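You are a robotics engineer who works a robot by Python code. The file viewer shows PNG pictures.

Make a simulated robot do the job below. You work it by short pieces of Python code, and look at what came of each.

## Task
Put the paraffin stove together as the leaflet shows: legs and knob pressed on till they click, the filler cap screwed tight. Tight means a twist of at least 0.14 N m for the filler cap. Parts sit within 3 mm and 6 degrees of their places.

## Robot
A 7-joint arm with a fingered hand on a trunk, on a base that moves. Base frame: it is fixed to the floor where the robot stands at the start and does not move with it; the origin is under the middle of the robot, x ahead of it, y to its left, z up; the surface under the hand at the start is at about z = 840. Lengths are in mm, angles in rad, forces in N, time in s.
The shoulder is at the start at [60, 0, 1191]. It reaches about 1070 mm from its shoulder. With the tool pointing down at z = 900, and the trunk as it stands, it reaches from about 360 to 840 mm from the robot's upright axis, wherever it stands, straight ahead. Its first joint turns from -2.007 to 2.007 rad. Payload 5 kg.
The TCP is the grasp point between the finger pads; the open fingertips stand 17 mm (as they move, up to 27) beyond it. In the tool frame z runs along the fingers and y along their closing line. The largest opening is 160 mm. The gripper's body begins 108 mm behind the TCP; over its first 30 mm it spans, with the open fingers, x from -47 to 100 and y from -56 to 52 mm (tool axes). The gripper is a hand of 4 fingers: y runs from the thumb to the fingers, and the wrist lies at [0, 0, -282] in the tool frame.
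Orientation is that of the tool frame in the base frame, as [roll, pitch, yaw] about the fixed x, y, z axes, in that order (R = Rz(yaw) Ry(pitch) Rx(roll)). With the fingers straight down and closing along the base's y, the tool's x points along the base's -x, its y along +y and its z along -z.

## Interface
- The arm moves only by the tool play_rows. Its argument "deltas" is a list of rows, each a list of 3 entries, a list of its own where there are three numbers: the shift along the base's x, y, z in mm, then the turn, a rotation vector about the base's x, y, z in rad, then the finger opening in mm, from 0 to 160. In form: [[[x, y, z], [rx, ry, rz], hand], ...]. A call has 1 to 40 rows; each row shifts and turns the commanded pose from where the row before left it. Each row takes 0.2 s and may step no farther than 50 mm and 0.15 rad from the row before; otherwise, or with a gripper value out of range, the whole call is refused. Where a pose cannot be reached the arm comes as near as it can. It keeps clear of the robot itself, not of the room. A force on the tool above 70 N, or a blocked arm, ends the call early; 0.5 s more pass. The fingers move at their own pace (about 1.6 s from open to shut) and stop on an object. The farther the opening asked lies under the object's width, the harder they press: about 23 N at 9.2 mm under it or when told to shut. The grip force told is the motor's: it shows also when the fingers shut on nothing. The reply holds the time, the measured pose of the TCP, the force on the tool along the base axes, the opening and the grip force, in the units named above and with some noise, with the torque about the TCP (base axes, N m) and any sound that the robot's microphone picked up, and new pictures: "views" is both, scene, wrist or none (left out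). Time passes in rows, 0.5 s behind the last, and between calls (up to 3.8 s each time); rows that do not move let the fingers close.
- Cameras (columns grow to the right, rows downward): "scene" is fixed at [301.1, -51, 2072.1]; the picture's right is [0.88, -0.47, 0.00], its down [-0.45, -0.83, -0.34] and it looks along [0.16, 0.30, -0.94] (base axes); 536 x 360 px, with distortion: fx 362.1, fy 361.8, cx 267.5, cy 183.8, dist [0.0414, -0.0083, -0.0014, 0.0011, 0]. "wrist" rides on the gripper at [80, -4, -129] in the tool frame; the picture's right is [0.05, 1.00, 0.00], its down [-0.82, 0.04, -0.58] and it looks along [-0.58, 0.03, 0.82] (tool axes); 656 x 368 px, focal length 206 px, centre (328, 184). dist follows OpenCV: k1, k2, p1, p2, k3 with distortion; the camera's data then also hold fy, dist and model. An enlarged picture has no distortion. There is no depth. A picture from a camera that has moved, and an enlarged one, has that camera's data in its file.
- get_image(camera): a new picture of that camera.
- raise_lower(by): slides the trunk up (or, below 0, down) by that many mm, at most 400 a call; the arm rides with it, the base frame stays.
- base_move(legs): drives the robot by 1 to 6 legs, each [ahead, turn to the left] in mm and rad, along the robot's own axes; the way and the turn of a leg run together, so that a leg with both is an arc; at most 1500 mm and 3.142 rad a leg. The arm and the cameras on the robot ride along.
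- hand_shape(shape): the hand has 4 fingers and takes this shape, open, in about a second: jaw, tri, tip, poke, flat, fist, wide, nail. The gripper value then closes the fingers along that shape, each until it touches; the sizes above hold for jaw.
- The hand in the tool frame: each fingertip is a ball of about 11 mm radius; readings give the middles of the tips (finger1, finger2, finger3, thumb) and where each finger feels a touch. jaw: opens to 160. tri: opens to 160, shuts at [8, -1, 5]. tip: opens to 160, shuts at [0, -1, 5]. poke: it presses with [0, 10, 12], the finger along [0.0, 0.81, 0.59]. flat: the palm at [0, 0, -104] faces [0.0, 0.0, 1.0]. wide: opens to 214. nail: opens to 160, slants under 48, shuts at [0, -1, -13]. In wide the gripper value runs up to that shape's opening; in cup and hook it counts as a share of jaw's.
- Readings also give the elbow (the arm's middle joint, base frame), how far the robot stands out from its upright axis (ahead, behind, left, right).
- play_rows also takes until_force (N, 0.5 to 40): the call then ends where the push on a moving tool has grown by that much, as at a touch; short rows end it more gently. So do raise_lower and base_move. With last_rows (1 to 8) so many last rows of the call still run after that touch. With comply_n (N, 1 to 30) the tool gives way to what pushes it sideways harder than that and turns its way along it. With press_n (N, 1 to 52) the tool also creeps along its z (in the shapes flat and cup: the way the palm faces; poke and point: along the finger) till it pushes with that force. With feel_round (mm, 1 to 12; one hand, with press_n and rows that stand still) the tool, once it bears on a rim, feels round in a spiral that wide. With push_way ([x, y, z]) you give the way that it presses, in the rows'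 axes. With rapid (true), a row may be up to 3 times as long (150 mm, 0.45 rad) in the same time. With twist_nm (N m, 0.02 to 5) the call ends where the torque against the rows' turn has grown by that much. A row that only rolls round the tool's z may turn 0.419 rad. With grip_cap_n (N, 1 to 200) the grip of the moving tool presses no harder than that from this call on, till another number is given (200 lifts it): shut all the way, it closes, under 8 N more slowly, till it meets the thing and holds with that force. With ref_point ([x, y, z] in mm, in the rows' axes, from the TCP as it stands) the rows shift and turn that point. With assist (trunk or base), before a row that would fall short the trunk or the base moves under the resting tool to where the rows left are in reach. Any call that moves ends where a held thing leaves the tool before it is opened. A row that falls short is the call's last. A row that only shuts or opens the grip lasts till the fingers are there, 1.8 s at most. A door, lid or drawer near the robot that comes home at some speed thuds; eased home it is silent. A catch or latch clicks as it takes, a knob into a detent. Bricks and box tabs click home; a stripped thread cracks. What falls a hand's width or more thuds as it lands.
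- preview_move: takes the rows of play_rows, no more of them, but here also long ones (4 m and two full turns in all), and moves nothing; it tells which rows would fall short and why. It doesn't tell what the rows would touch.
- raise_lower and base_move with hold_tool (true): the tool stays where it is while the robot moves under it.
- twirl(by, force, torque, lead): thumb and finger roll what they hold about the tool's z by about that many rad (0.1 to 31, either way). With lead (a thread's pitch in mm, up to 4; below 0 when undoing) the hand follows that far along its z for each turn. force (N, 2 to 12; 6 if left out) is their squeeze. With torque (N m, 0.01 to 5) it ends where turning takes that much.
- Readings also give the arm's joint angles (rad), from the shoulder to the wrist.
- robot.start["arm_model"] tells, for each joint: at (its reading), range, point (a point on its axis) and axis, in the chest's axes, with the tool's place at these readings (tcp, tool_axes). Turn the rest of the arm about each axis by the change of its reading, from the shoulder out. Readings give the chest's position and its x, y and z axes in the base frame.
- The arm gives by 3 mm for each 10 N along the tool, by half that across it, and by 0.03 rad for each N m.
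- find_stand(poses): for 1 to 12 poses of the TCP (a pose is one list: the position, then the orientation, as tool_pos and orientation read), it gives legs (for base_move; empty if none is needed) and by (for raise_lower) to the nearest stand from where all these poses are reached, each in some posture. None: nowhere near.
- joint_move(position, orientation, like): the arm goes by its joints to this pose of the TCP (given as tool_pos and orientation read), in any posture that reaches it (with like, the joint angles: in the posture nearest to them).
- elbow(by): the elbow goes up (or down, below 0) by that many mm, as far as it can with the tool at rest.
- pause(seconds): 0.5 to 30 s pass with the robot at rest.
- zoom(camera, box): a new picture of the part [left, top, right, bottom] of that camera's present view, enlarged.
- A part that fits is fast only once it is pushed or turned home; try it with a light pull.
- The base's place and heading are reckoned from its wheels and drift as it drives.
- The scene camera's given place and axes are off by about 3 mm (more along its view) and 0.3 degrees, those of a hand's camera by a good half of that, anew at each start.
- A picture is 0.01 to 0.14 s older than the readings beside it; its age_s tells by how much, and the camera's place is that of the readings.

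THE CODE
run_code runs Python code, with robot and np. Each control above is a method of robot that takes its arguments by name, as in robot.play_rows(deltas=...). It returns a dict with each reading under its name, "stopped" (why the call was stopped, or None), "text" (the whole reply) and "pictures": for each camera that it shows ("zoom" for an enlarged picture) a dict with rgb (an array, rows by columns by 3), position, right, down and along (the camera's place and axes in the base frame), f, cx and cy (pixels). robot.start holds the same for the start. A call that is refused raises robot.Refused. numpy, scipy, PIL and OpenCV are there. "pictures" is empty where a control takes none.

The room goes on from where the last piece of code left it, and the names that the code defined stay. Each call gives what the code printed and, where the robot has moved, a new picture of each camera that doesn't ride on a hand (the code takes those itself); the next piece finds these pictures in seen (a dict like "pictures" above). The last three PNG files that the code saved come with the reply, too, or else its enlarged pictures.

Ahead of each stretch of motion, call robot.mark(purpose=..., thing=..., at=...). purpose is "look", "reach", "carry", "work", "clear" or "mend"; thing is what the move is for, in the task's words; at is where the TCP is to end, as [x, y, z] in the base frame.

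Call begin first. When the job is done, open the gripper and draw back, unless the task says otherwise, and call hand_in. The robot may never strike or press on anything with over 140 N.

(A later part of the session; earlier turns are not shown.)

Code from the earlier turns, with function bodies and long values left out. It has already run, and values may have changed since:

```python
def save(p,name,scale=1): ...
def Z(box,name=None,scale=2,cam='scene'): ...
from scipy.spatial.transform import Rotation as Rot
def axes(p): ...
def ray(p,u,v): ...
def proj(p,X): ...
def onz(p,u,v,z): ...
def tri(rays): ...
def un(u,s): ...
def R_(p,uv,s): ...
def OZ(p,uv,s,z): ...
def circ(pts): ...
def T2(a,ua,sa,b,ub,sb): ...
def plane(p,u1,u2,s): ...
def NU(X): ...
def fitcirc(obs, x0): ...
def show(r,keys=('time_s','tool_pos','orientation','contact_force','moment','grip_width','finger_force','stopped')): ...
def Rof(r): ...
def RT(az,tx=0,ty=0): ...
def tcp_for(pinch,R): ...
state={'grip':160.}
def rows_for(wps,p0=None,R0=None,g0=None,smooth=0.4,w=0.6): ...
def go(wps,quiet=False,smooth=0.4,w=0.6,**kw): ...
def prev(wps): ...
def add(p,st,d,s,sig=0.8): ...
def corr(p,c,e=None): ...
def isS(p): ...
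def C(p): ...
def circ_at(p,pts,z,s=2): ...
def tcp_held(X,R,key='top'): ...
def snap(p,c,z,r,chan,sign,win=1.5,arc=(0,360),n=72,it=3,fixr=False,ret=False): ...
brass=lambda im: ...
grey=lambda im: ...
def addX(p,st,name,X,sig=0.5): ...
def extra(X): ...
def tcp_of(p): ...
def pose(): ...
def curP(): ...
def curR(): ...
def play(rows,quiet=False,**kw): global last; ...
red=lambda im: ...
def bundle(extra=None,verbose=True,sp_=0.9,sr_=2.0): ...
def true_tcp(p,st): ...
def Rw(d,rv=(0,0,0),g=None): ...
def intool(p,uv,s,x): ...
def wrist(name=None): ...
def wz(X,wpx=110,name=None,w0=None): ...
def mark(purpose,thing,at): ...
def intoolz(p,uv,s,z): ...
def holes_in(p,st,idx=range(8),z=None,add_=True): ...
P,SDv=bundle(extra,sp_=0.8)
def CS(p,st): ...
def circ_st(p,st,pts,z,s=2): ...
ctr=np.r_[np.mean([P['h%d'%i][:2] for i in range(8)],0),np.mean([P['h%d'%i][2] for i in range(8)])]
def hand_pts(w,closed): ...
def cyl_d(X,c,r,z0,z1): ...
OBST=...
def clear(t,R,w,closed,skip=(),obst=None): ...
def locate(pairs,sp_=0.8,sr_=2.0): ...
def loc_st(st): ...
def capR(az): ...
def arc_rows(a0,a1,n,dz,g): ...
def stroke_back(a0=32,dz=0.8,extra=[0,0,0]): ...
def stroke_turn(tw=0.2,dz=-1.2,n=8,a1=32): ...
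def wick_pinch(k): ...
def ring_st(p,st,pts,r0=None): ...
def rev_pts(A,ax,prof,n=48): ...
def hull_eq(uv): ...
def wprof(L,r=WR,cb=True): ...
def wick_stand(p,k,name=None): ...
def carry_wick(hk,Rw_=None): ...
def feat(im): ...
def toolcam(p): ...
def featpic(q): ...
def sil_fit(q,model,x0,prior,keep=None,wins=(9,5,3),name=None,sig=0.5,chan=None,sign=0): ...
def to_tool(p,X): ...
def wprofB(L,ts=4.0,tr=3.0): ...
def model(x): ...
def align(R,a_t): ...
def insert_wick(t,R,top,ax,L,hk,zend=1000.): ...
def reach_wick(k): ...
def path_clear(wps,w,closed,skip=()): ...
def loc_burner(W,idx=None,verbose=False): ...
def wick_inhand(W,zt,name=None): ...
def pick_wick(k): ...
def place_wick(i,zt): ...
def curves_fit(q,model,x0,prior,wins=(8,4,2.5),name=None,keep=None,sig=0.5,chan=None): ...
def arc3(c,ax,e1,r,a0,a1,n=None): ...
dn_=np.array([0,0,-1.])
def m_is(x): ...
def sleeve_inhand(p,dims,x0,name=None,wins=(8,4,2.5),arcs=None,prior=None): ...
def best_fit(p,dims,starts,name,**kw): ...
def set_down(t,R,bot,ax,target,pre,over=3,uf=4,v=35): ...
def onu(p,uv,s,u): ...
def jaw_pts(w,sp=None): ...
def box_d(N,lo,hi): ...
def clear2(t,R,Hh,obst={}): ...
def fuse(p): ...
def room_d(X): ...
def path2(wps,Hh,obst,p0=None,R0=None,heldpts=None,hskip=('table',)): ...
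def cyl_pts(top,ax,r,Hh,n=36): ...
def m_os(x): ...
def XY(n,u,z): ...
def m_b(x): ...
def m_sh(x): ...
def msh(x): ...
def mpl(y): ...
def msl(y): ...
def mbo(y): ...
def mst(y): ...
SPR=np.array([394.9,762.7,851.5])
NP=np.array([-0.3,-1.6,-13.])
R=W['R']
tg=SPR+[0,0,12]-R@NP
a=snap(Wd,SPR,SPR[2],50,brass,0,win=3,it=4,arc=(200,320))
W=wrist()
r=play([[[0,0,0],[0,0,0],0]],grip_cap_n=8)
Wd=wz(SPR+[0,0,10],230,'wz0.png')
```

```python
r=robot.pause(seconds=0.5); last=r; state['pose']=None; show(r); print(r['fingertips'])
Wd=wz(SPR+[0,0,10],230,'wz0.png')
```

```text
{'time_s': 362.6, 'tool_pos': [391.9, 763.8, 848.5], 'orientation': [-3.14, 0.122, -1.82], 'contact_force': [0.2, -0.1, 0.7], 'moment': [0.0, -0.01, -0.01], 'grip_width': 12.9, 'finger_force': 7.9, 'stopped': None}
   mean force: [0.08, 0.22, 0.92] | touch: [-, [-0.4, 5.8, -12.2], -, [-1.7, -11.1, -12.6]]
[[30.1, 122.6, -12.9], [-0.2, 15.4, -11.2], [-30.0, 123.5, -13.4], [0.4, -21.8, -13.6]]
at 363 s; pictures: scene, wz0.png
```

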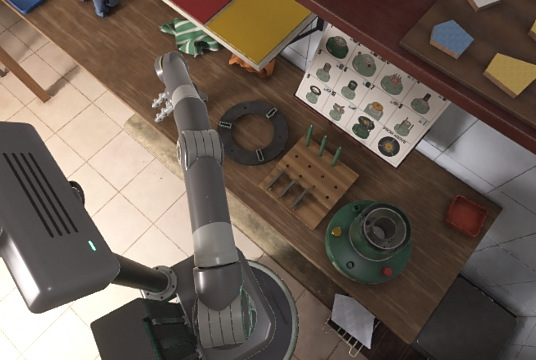

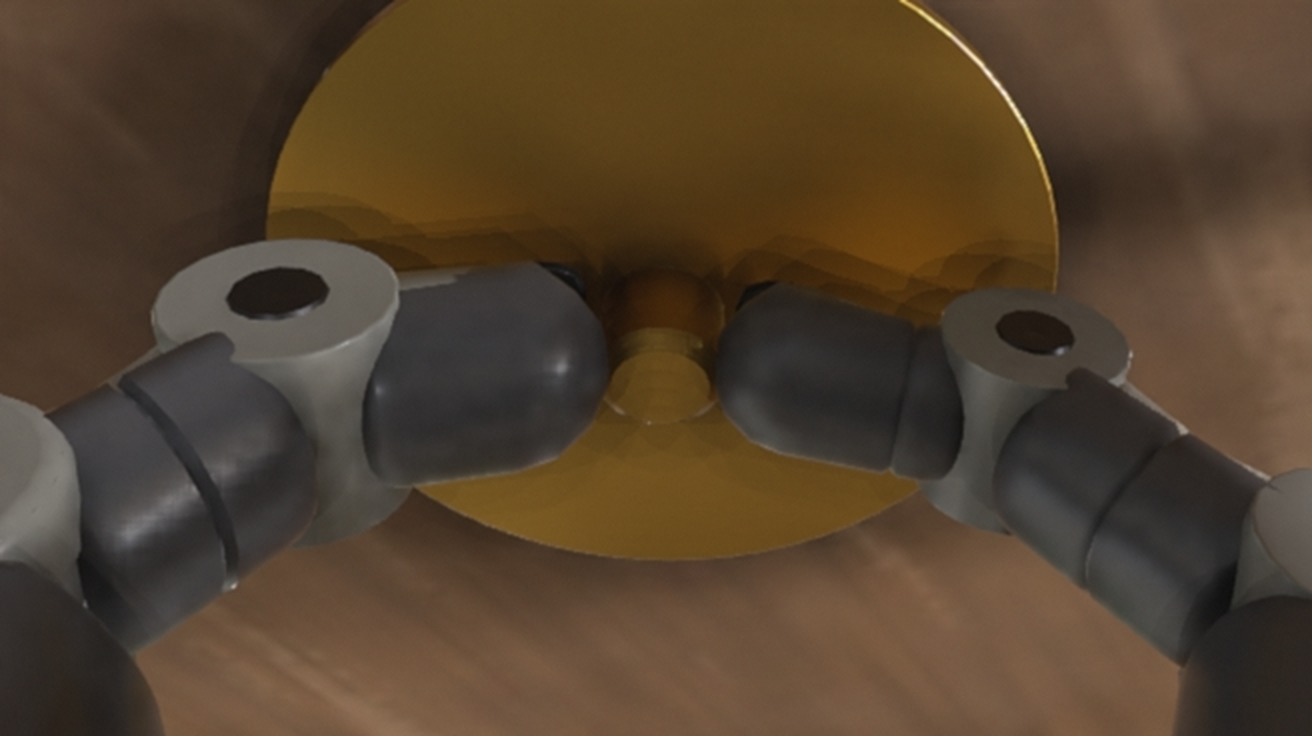

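```python
def disc_inhand(p,x0,name=None,wins=(8,4,2.5)):
    ax0=p['R'].T@dn_; e=np.array([1.,0,0])
    def m(x):
        ax=Rot.from_rotvec([-x[4]/100,x[3]/100,0]).as_matrix()@ax0; c=x[:3]
        return [arc3(c,ax,e,50,-80,80),arc3(c,ax,e,50,138,222),arc3(c,ax,e,8,-55,55,12),arc3(c-14*ax,ax,e,6.0,0,360,30)]
    x,med,n=curves_fit(toolcam(p),m,x0,lambda x:np.zeros(1),name=name,wins=wins)
    return x[:3],Rot.from_rotvec([-x[4]/100,x[3]/100,0]).as_matrix()@ax0,x,med,n
W=wrist(); Wd=wz(SPR,260,None,W)
c,ax,xs,med,n=disc_inhand(Wd,np.r_[to_tool(Wd,SPR),0,0],None,wins=(5,3,2)); print('on table',xs,med,n)
mark('carry','flame spreader',np.r_[ctr[:2],1066])
r=go([(curP()+[0,0,30],None,None,40)],smooth=0.3)
W=wrist(); Wd=wz(W['tcp'],260,None,W)
c,ax,xs,med,n=disc_inhand(Wd,xs,'fit.png',wins=(8,4,2)); print('held',xs,med,n,Wd['R']@ax)
```

```text
on table [-0.08 -2.07 -0.67  0.4   1.27] 0.2 114
{'time_s': 364.1, 'tool_pos': [391.2, 764.3, 878.9], 'orientation': [-3.14, 0.124, -1.82], 'contact_force': [0.4, -0.1, -0.8], 'moment': [-0.02, 0.0, 0.01], 'grip_width': 11.6, 'finger_force': 8.0, 'stopped': None}
   touch: [-, [0.2, 6.7, -11.8], -, [-1.3, -9.9, -13.0]]
held [ 0.21 -1.34 -0.55 -0.95 -0.47] 0.31 116 [ 0.01  0.01 -1.  ]
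at 364 s; pictures: scene, fit.png
```

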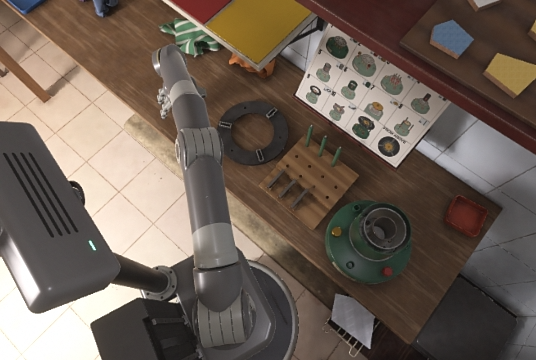

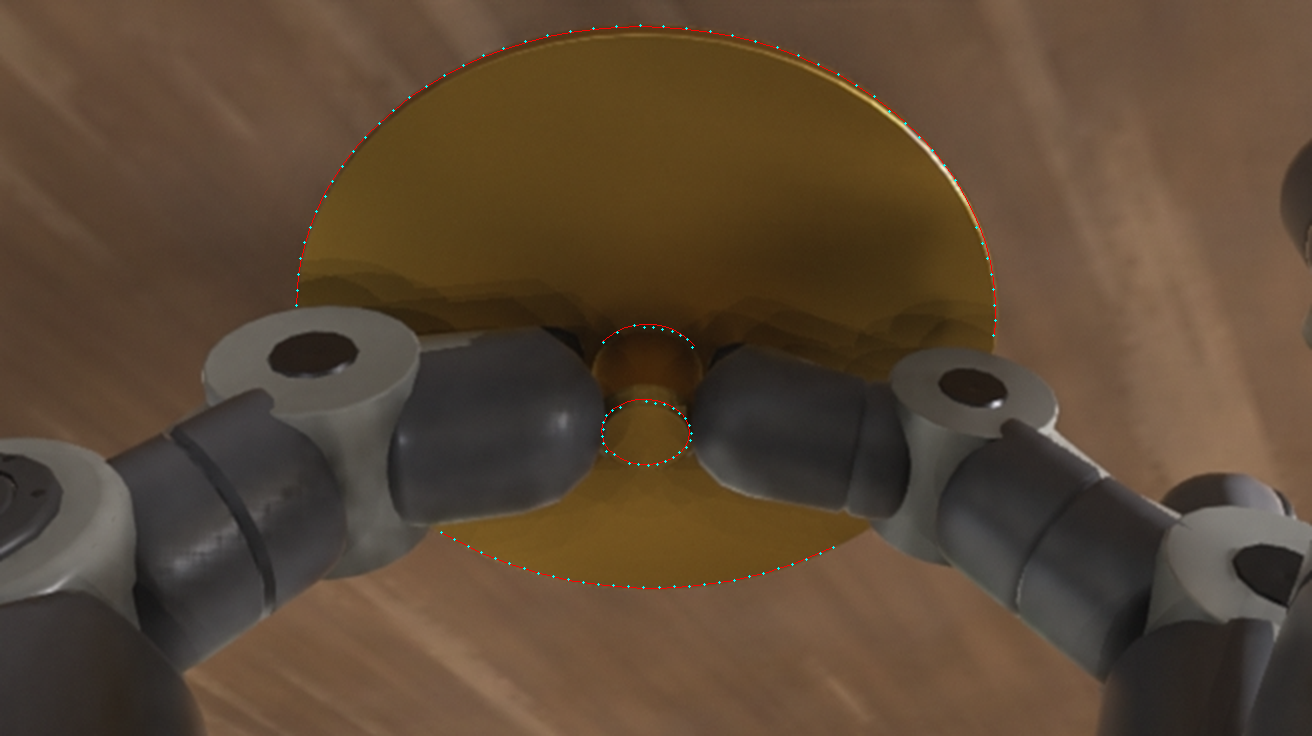

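```python
print(last['fingertips'])
Rb=align(RT(112,7),ax)
thov=np.r_[ctr[:2],1090]-Rb@c
wps=[(np.array([440,610,990.]),RT(155,7),None,200),(np.array([610,200,1112.]),RT(124,7),None,210),(thov+[-8,18,14],Rb,None,180),(thov,Rb,None,60)]
OB=dict(OBST); OB['ring']=((561,555.5),137,841,862)
print(path2(wps,hand_pts(16,True),OB,heldpts=cyl_pts(c,ax,50,11)))
prev(wps+[(thov-[0,0,25],Rb,None,50)])
```

```text
[[30.6, 95.1, 4.2], [0.1, 14.1, -12.4], [-30.4, 95.9, 4.6], [-0.8, -19.5, -14.9]]
[(5.6, 'outer', [701.0, 2.0, 1089.0]), (6.6, 'inner', [701.0, 2.0, 1089.0]), (6.6, 'shield', [701.0, 2.0, 1089.0]), (13.0, 'held-outer', [701.0, 2.0, 1089.0]), (14.0, 'held-shield', [701.0, 2.0, 1089.0])]
every row is in reach
fingertips at the last pose, as now bent (base frame): [[636.0, 78.0, 1059.0], [693.0, 14.0, 1077.0], [691.0, 102.0, 1065.0], [706.0, -18.0, 1080.0]]
at 364 s; pictures: scene
```

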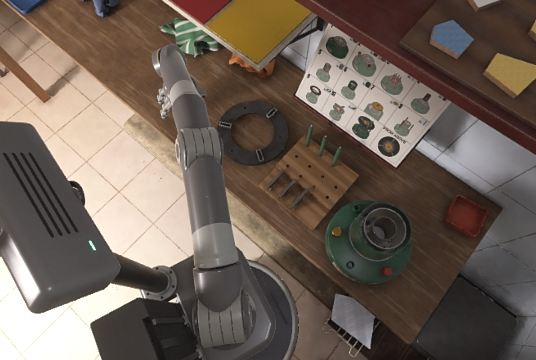

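```python
r=go(wps,smooth=0.7)
W=wrist('w.png'); Wd=wz(W['tcp']-[0,0,12],300,None,W)
c,ax,xs,med,n=disc_inhand(Wd,xs,'fit.png',wins=(8,4,2)); print('held',xs,med,n,Wd['R']@ax, Wd['tcp']+Wd['R']@c)
ex=W['R'][:,0].copy(); ex[2]=0; ex/=np.linalg.norm(ex)
def mtop(y):
    c_=np.array([y[0],y[1],y[2]]); return [arc3(c_,dn_,ex,71.75,-60,60),arc3(c_,dn_,ex,74.62,-60,60),arc3(c_,dn_,ex,74.62,-100,-60),arc3(c_,dn_,ex,74.62,60,85)]
def mout(y):
    c_=np.array([y[0],y[1],y[2]]); return [arc3(c_,dn_,ex,55.5,-60,60),arc3(c_,dn_,ex,59,-60,60)]
print('shield',curves_fit(C(Wd),mtop,[ctr[0],ctr[1],1064.8],lambda y:np.array([(y[2]-1064.8)/1]),wins=(4,2.5,2),name='fit2.png'))
print('outer',curves_fit(C(Wd),mout,[ctr[0],ctr[1],1064.8],lambda y:np.array([(y[2]-1064.8)/1]),wins=(4,2.5,2)))
```

```text
{'time_s': 369.8, 'tool_pos': [700.1, 2.3, 1091.2], 'orientation': [3.138, 0.113, -2.75], 'contact_force': [0.1, -0.8, -0.9], 'moment': [0.02, -0.05, -0.02], 'grip_width': 11.5, 'finger_force': 8.3, 'stopped': None}
   touch: [-, [-1.2, 6.1, -12.5], -, [-1.0, -10.6, -13.2]]
held [-0.19 -1.38 -0.62  0.68 -0.33] 0.25 116 [-0.01 -0.01 -1.  ] [ 701.76    0.97 1091.78]
shield (array([ 700.74,    1.51, 1065.09]), 0.16, 43)
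outer (array([ 701.52,    0.48, 1064.86]), 0.25, 68)
at 370 s; pictures: scene, w.png, fit.png, fit2.png
```

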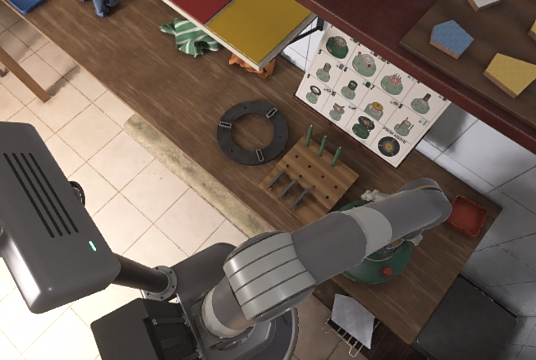

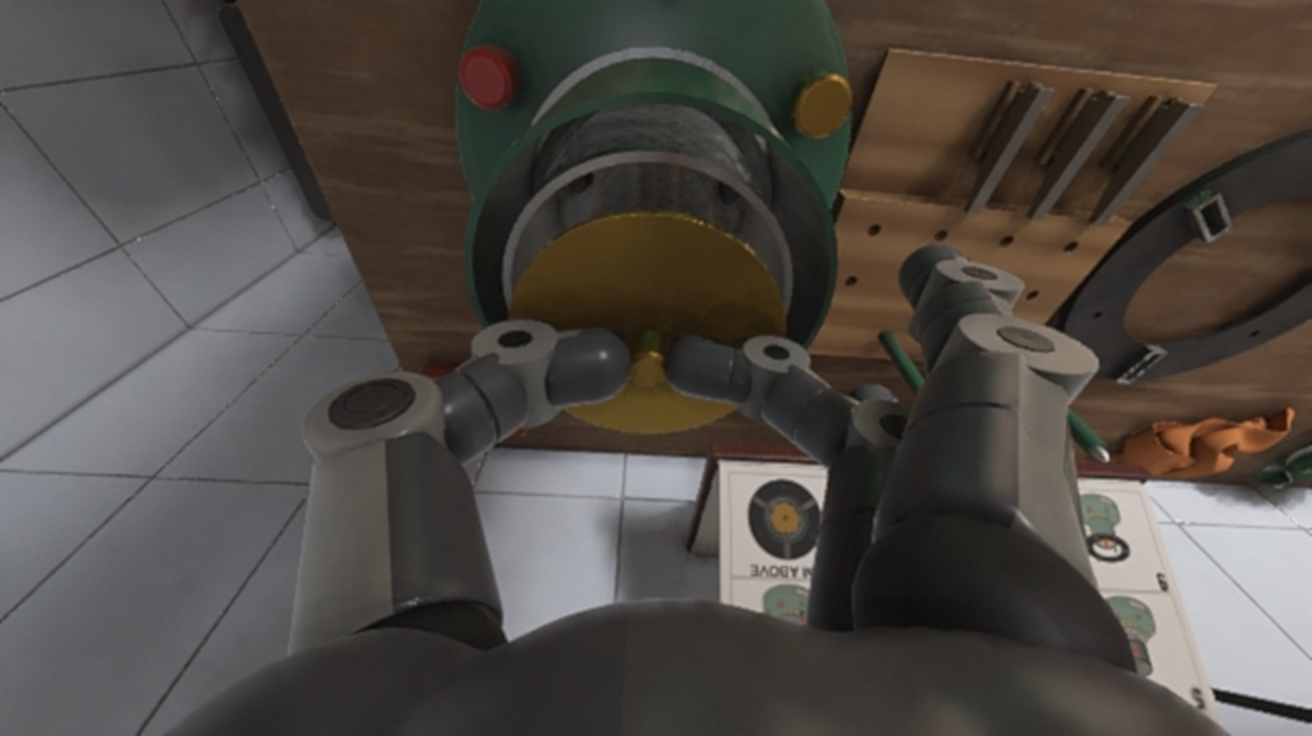

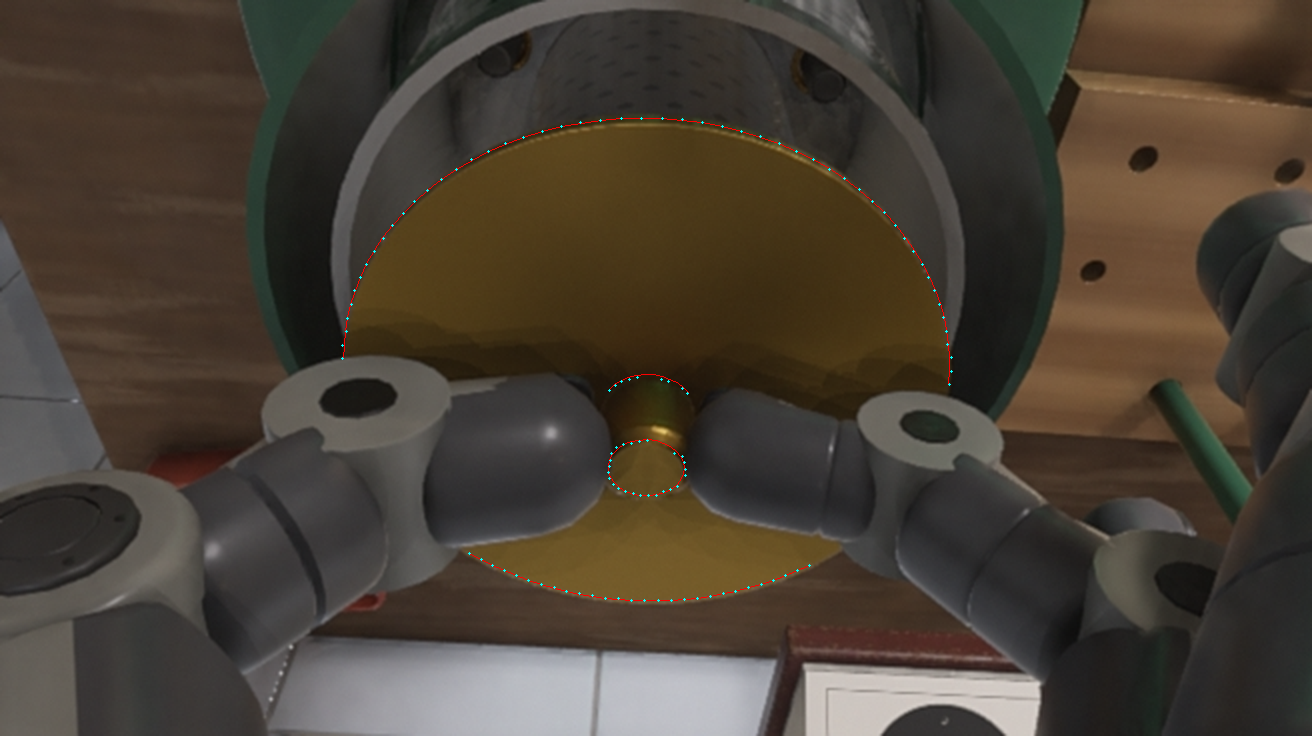

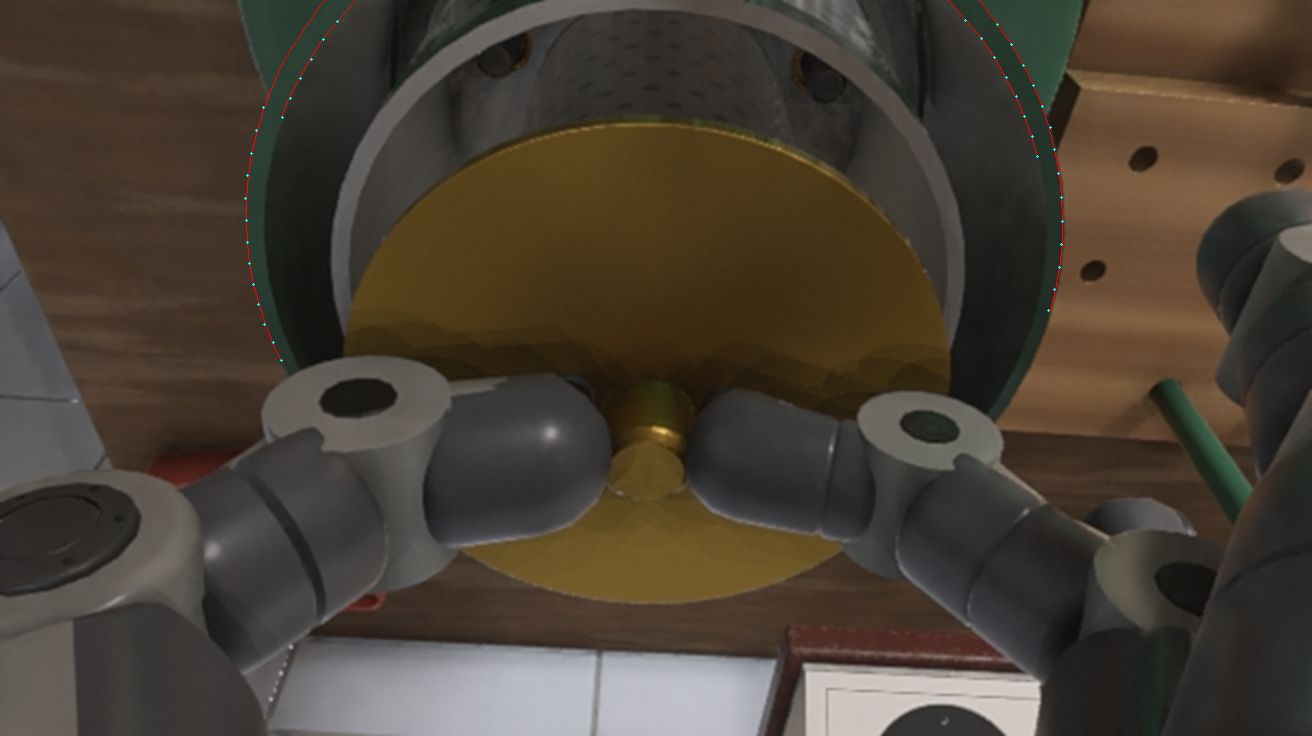

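```python
t=Wd['tcp'].copy(); state['pose']=(t,W['R'])
r=go([(t+[-0.3,-0.3,-10],None,None,25),(t+[-0.3,-0.3,-29],None,None,18)],until_force=2.5,smooth=0.2)
W=wrist(); Wd=wz(W['tcp']+W['R']@np.array([14,0,0]),300,None,W)
c,ax,xs,med,n=disc_inhand(Wd,xs,'fit.png',wins=(6,3,2)); print('held',xs,med,n,Wd['R']@ax, Wd['tcp']+Wd['R']@c)
print('shield',curves_fit(C(Wd),mtop,[ctr[0],ctr[1],1064.8],lambda y:np.array([(y[2]-1064.8)/1]),wins=(4,2.5,2)))
print('outer',curves_fit(C(Wd),mout,[ctr[0],ctr[1],1064.8],lambda y:np.array([(y[2]-1064.8)/1]),wins=(4,2.5,2)))
```

```text
{'time_s': 372.1, 'tool_pos': [701.0, 1.1, 1067.0], 'orientation': [3.141, 0.114, -2.755], 'contact_force': [-0.3, 0.0, 1.3], 'moment': [-0.01, -0.01, -0.03], 'grip_width': 11.2, 'finger_force': 7.8, 'stopped': "stopped in row 9: the force on the tool changed by as much as was asked; the commanded pose now lies on the row's line, as far along as the tool got"}
   touch: [-, [-0.5, 5.7, -12.6], -, [0.6, -10.1, -11.1]] | stopped in row 9: the force on the tool changed by as much as was asked; the commanded pose now lies on the row's line, as far along as the tool got
held [-0.47 -1.34 -0.76 -2.8  -0.19] 0.25 119 [ 0.03  0.01 -1.  ] [ 702.55    0.03 1067.95]
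shield (array([ 701.46,    1.65, 1065.13]), 0.28, 67)
outer (array([ 702.15,    0.59, 1065.  ]), 0.4, 80)
at 372 s; pictures: scene, fit.png
```

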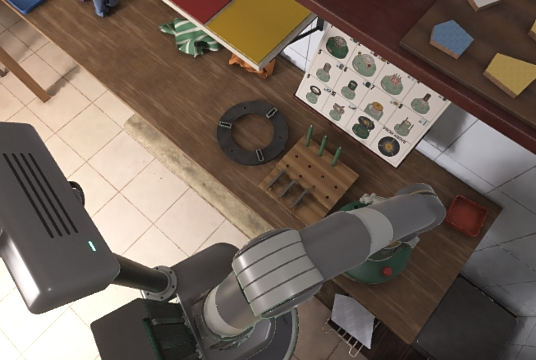

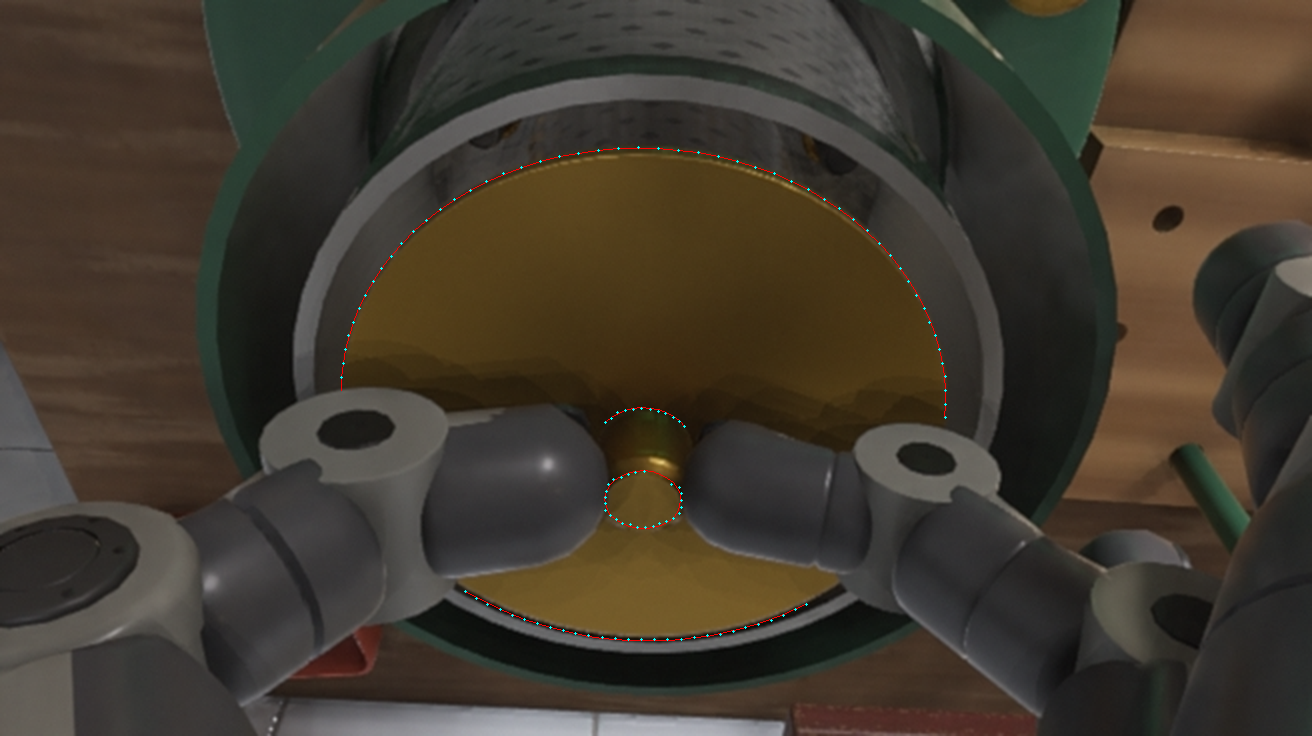

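```python
t=curP(); R=curR(); tb=t+[0,25,52]
mark('clear','flame spreader',tb)
r=play([[[0,0,0.6],[0,0,0],28]],quiet=True)
r=go([(t+[0,0,25],R,28,90),(tb,RT(116,5),40,120)],smooth=0.3)
W=wrist(); Wd=wz(np.r_[ctr[:2],1068],260,None,W)
c,ax,xs,med,n=disc_inhand(Wd,np.r_[to_tool(Wd,np.r_[ctr[:2],1068]),0,0],'fit.png',wins=(6,3,2)); print('spreader',med,n,Wd['R']@ax, Wd['tcp']+Wd['R']@c)
print('outer',curves_fit(C(Wd),mout,[ctr[0],ctr[1],1064.8],lambda y:np.array([(y[2]-1064.8)/1]),wins=(4,2.5,2)))
mark('reach','leg',[P['L1'][0],P['L1'][1],995])
r=robot.hand_shape(shape='tip'); last=r; state['pose']=None; state['grip']=160; show(r)
OBST['spr']=(tuple(ctr[:2]),50,1065,1068); OBST['sprk']=(tuple(ctr[:2]),8,1068,1082)
print({k:OBST[k] for k in ('L1','L2','L3','sL','sF','sR','knob','cap')}, P['L1'],P['L2'],P['L3'])
```

```text
{'time_s': 375.1, 'tool_pos': [701.2, 25.9, 1118.2], 'orientation': [3.136, 0.086, -2.691], 'contact_force': [0.2, 0.6, 1.2], 'moment': [-0.01, -0.01, 0.0], 'grip_width': 37.3, 'finger_force': 0.2, 'stopped': None}
spreader 0.25 111 [ 0.02  0.   -1.  ] [ 701.4     0.22 1068.24]
outer (array([ 701.17,   -0.04, 1064.69]), 0.47, 54)
{'time_s': 376.0, 'tool_pos': [701.4, 25.8, 1118.2], 'orientation': [3.136, 0.086, -2.692], 'contact_force': [-0.4, 1.0, -0.2], 'moment': [0.02, 0.01, -0.03], 'grip_width': 158.1, 'finger_force': 0.0, 'stopped': None}
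{'L1': (array([ 709.06,  403.19, 1012.88]), 7.2, 860, 1014), 'L2': (array([ 730.14,  346.64, 1013.21]), 7.2, 860, 1014), 'L3': (array([ 750.71,  290.47, 1013.47]), 7.2, 860, 1014), 'sL': (array([716.46, 107.29, 923.68]), 11.6, 900, 924), 'sF': (array([600.17, -37.97, 923.06]), 11.6, 900, 924), 'sR': (array([786.95, -67.12, 923.4 ]), 11.6, 900, 924), 'knob': (array([ 683.9 , -107.76,  931.78]), 14.5, 915, 941), 'cap': (array([615.27,  70.  , 927.22]), 16.5, 905, 934)} [ 709.06  403.19 1012.88] [ 730.14  346.64 1013.21] [ 750.71  290.47 1013.47]
at 376 s; pictures: scene, fit.png
```

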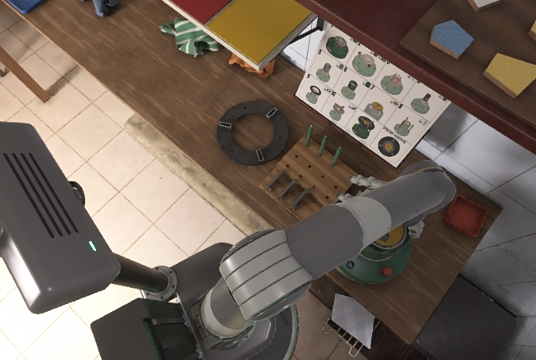

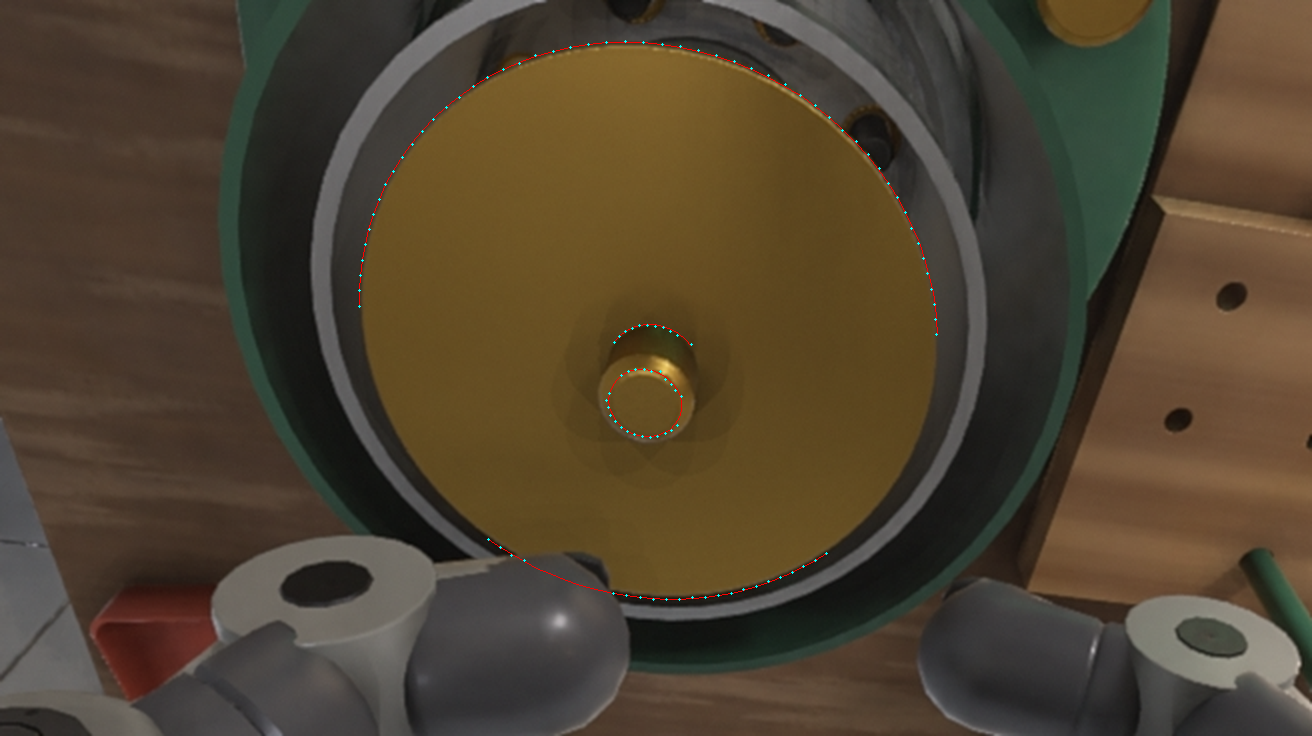

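```python
Rl=RT(142,0)
OB={k:v for k,v in OBST.items()}
Lk='L1'; tpre=np.r_[P[Lk][:2],1046]
wps=[(np.array([700,230,1105.]),RT(130,2),32,220),(tpre+[0,-25,12],Rl,32,200),(tpre,Rl,32,100)]
print(path2(wps,hand_pts(60,False),OB))
print(path2([(np.r_[P[Lk][:2],995],Rl,32,50)],hand_pts(32,False),{k:v for k,v in OB.items() if k!=Lk},p0=tpre,R0=Rl))
prev(wps+[(np.r_[P[Lk][:2],995],Rl,32,50)])
r=go(wps,smooth=0.5)
W=wrist('w.png'); Wz=wz(np.r_[P[Lk][:2],960],200,'wz.png',W)
```

```text
[(20.6, 'sprk', [703.0, 37.0, 1118.0]), (23.2, 'L2', [709.0, 390.0, 1052.0]), (28.5, 'L1', [709.0, 398.0, 1048.0]), (30.1, 'spr', [702.0, 93.0, 1114.0]), (30.8, 'outer', [702.0, 93.0, 1114.0])]
[(11.2, 'L2', [709.0, 403.0, 995.0]), (34.7, 'ledge', [709.0, 403.0, 995.0]), (40.7, 'leaf', [709.0, 403.0, 995.0]), (59.7, 'L3', [709.0, 403.0, 995.0]), (109.1, 'red', [709.0, 403.0, 1045.0])]
every row is in reach
fingertips at the last pose, as now bent (base frame): [[589.0, 456.0, 1010.0], [637.0, 457.0, 988.0], [627.0, 503.0, 1010.0], [776.0, 349.0, 989.0]]
{'time_s': 379.1, 'tool_pos': [705.2, 402.6, 1044.6], 'orientation': [-3.136, -0.003, -2.235], 'contact_force': [0.5, -0.3, -0.4], 'moment': [0.01, -0.01, 0.01], 'grip_width': 31.7, 'finger_force': 0.2, 'stopped': None}
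at 379 s; pictures: scene, w.png, wz.png
```

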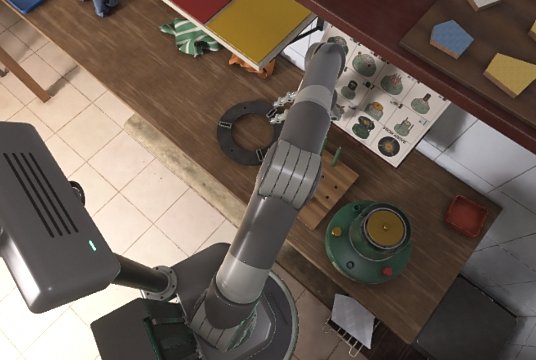

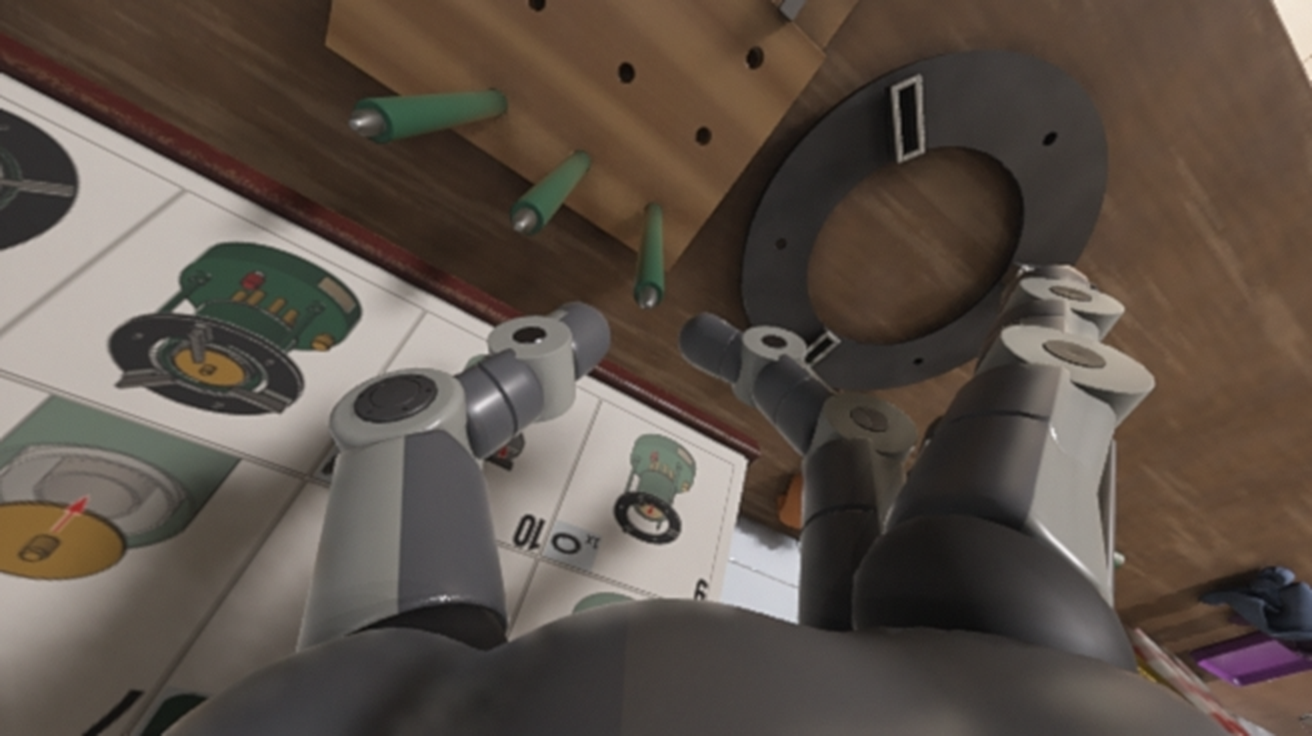

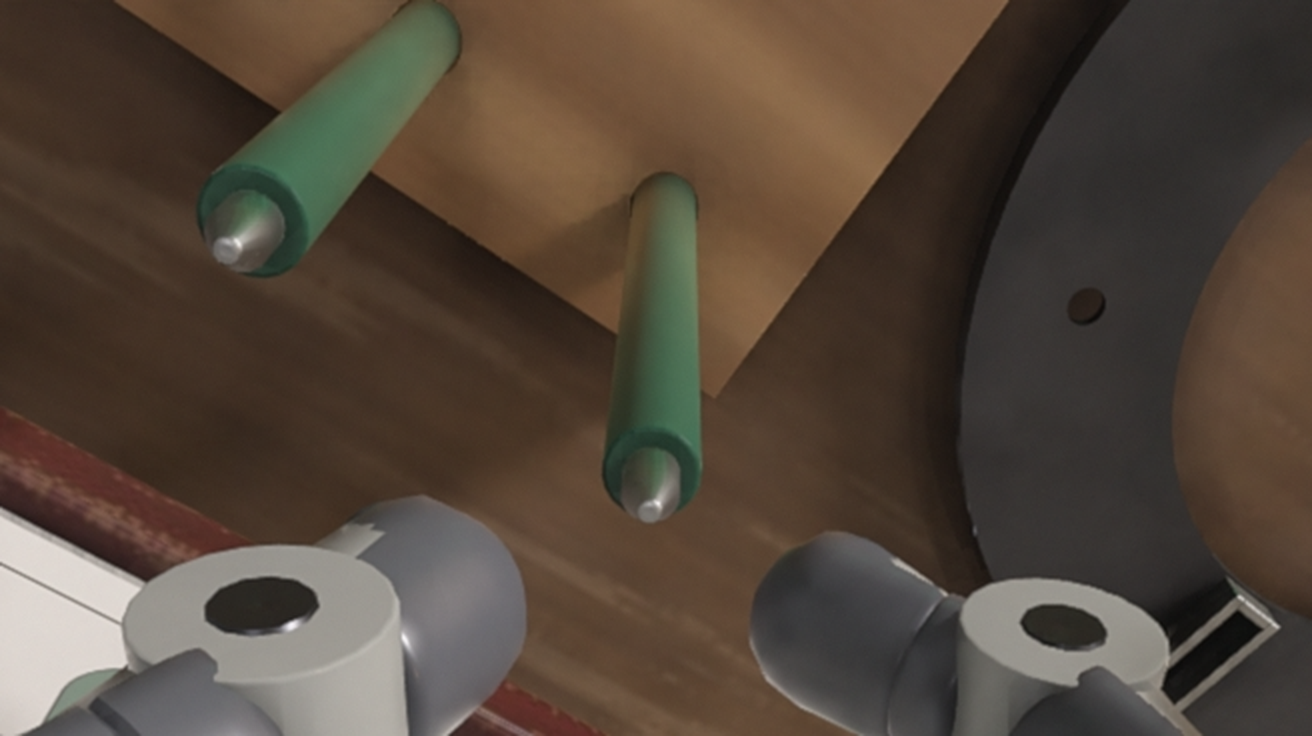

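```python
for z in (1012,1013,1014,1015): print(z,OZ(C(Wz),(651,510),2,z),OZ(C(Wz),(228,249),2,z))
for z in (997,999,1001): print(z,circ_at(Wz,[(603,470),(702,473),(654,427),(618,440),(689,441),(612,498),(693,502)],z), circ_at(Wz,[(196,216),(307,228),(245,165),(262,277),(212,178),(290,184),(298,258)],z))
print(circ_at(Wz,[(631,200),(697,205),(665,172),(643,180),(688,182)],865.5))
RG1=wz(np.array([561,555.5,850]),330,'rg1.png',W); RG1w=W
RG1b=Z([420,25,490,95],'rg1b.png',2,'wrist'); RG1b=fuse(RG1b)
```

```text
1012 [ 708.83  403.18 1012.  ] [ 730.07  346.45 1012.  ]
1013 [ 708.52  402.79 1013.  ] [ 729.64  346.41 1013.  ]
1014 [ 708.21  402.4  1014.  ] [ 729.2   346.36 1014.  ]
1015 [ 707.9  402.  1015. ] [ 728.76  346.32 1015.  ]
997 (array([709.88, 404.61]), np.float64(7.149542455467374), np.float64(0.07157875615185048)) (array([731.55, 346.5 ]), np.float64(7.008990875672945), np.float64(0.15977173134148856))
999 (array([709.3 , 403.88]), np.float64(7.069257650396061), np.float64(0.0707749723405196)) (array([730.73, 346.42]), np.float64(6.93028437526604), np.float64(0.15797759662780012))
1001 (array([708.72, 403.14]), np.float64(6.988972845320391), np.float64(0.06997118852917208)) (array([729.91, 346.33]), np.float64(6.8515778748717375), np.float64(0.15618346191404073))
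(array([708.3, 402.1]), np.float64(7.378185547815611), np.float64(0.0668060542438438))
at 379 s; pictures: rg1.png, rg1b.png
```

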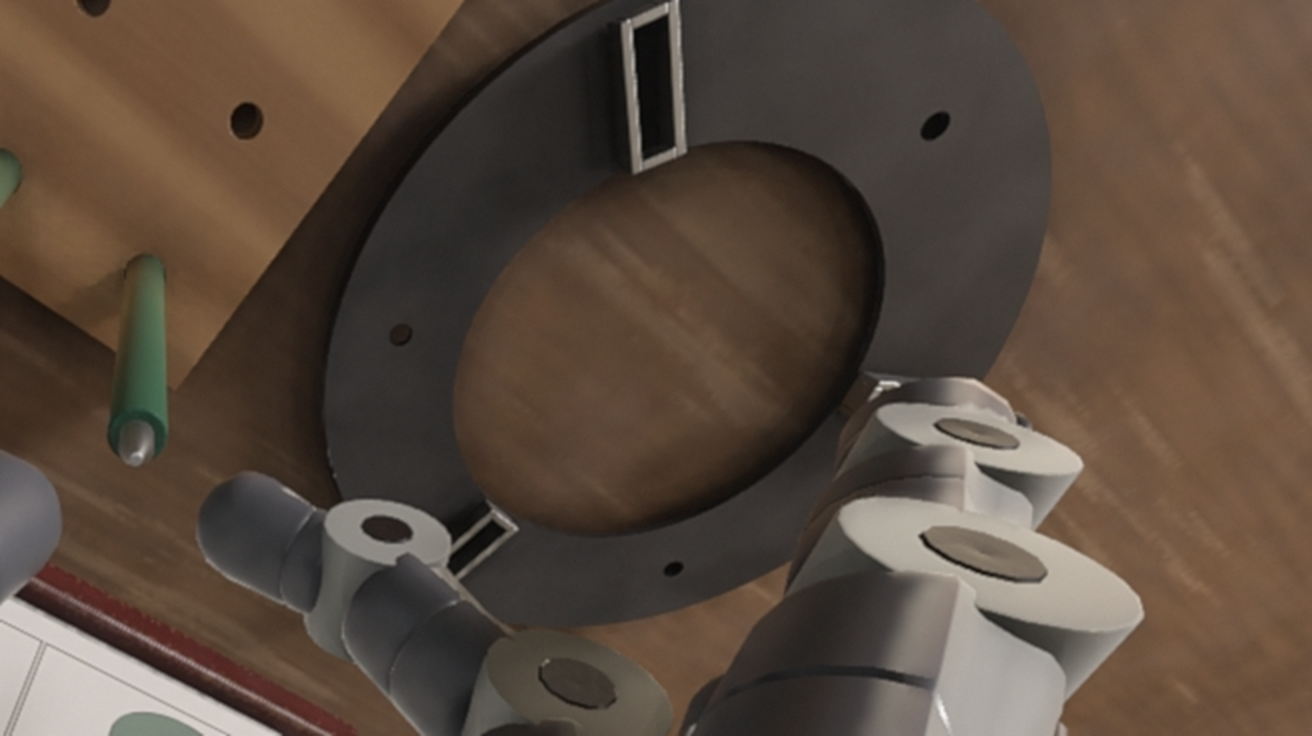

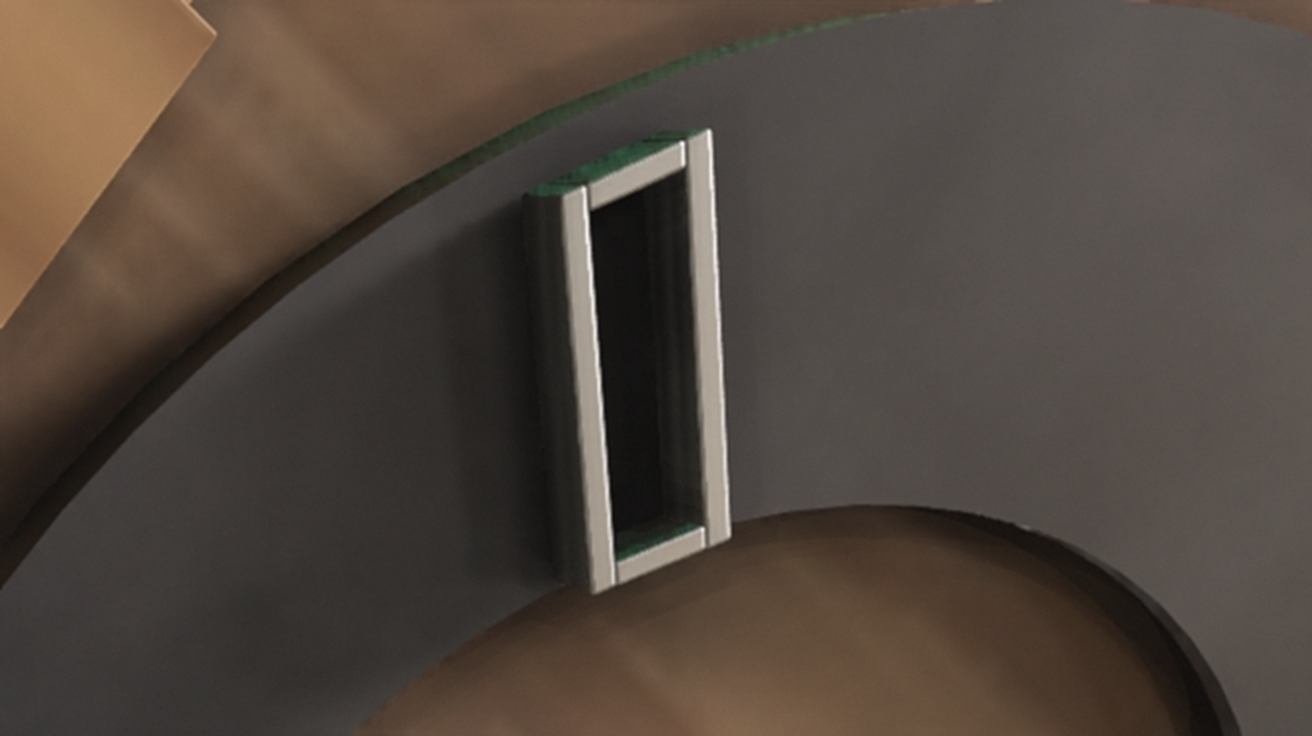

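```python
LP=np.array([0,-0.5,4.5]); LG=np.array([708.7,403.0,992.])
state['pose']=(W['tcp'],W['R'])
tg=LG-Rl@LP; mark('reach','leg',tg)
r=go([(tg+[0,0,30],Rl,32,60),(tg,Rl,32,40)],smooth=0.3,until_force=3)
W=wrist(); Wz=wz(np.r_[LG[:2],950],200,'wz.png',W); print(W['tcp'],to_tool(W,LG))
```

```text
{'time_s': 381.6, 'tool_pos': [707.8, 401.6, 996.8], 'orientation': [3.14, -0.002, -2.229], 'contact_force': [0.7, 0.3, -0.4], 'moment': [-0.04, 0.02, 0.0], 'grip_width': 32.8, 'finger_force': 0.1, 'stopped': None}
[709.37 402.31 997.16] [-0.14  0.94  5.16]
at 382 s; pictures: scene, wz.png
```

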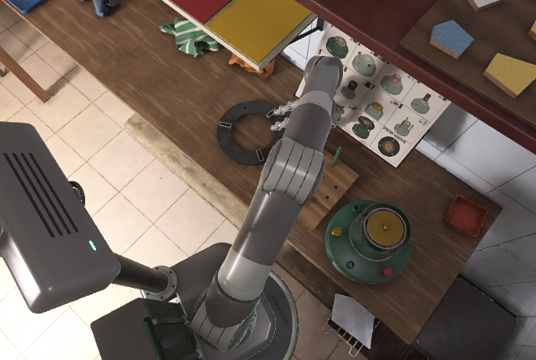

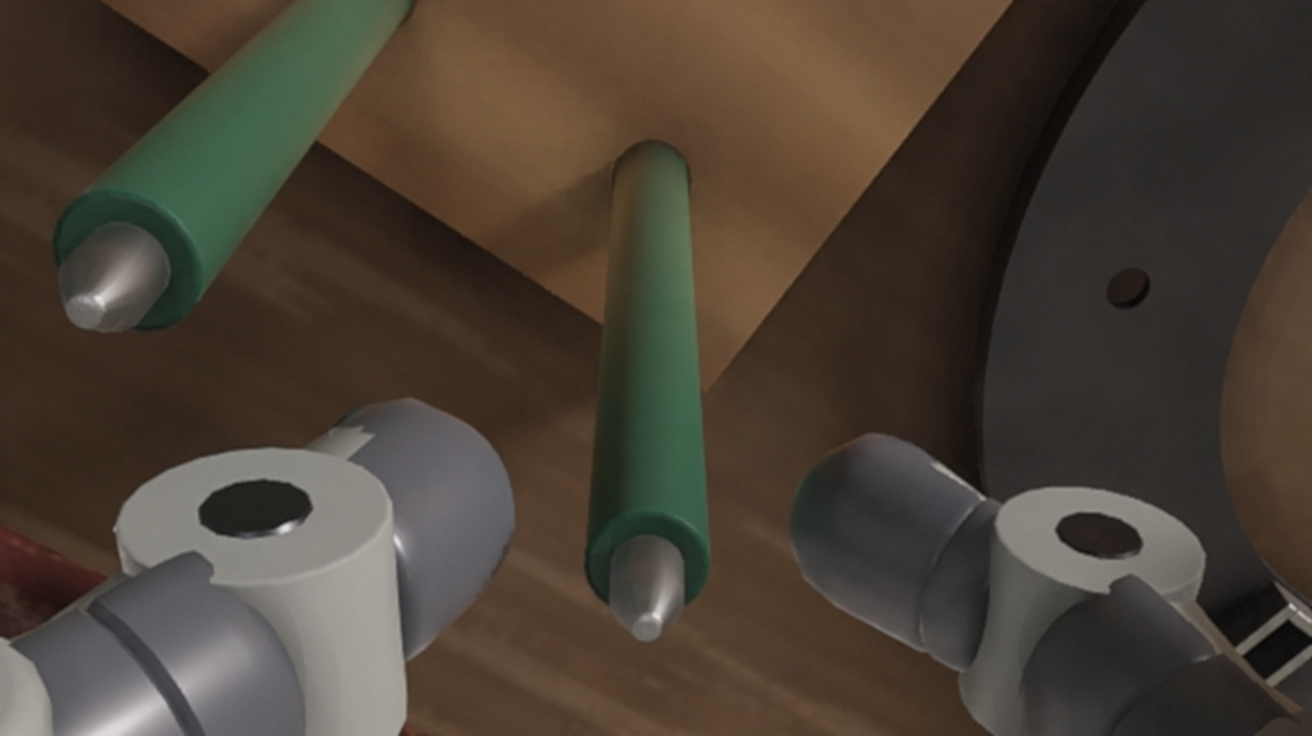

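```python
r=play([[[0,0,0],[0,0,0],0],[[0,0,0],[0,0,0],0]],grip_cap_n=22)
mark('carry','leg',[600,-38,1075])
r=go([(curP()+[0,0,40],None,None,50)],smooth=0.3,until_force=8)
W=wrist(); Wz=wz(W['tcp']+W['R']@np.array([0,0,45]),200,'wz.png',W)
Wb=wz(W['tcp']+W['R']@np.array([0,0,140]),50,'wb.png',W)
```

```text
{'time_s': 383.3, 'tool_pos': [707.8, 401.7, 996.7], 'orientation': [3.14, -0.002, -2.229], 'contact_force': [0.3, 0.4, 0.0], 'moment': [-0.02, 0.01, -0.03], 'grip_width': 11.6, 'finger_force': 21.9, 'stopped': None}
   mean force: [0.08, -0.17, 0.17] | touch: [-, [0.0, 8.6, 5.3], -, [1.3, -4.5, 3.8]]
{'time_s': 385.4, 'tool_pos': [707.9, 401.6, 1037.9], 'orientation': [3.14, -0.002, -2.229], 'contact_force': [-0.1, -0.6, 0.2], 'moment': [0.04, 0.01, 0.0], 'grip_width': 11.7, 'finger_force': 21.9, 'stopped': None}
   touch: [-, [0.7, 8.2, 5.1], -, [0.7, -4.6, 4.3]]
at 385 s; pictures: scene, wz.png, wb.png
```

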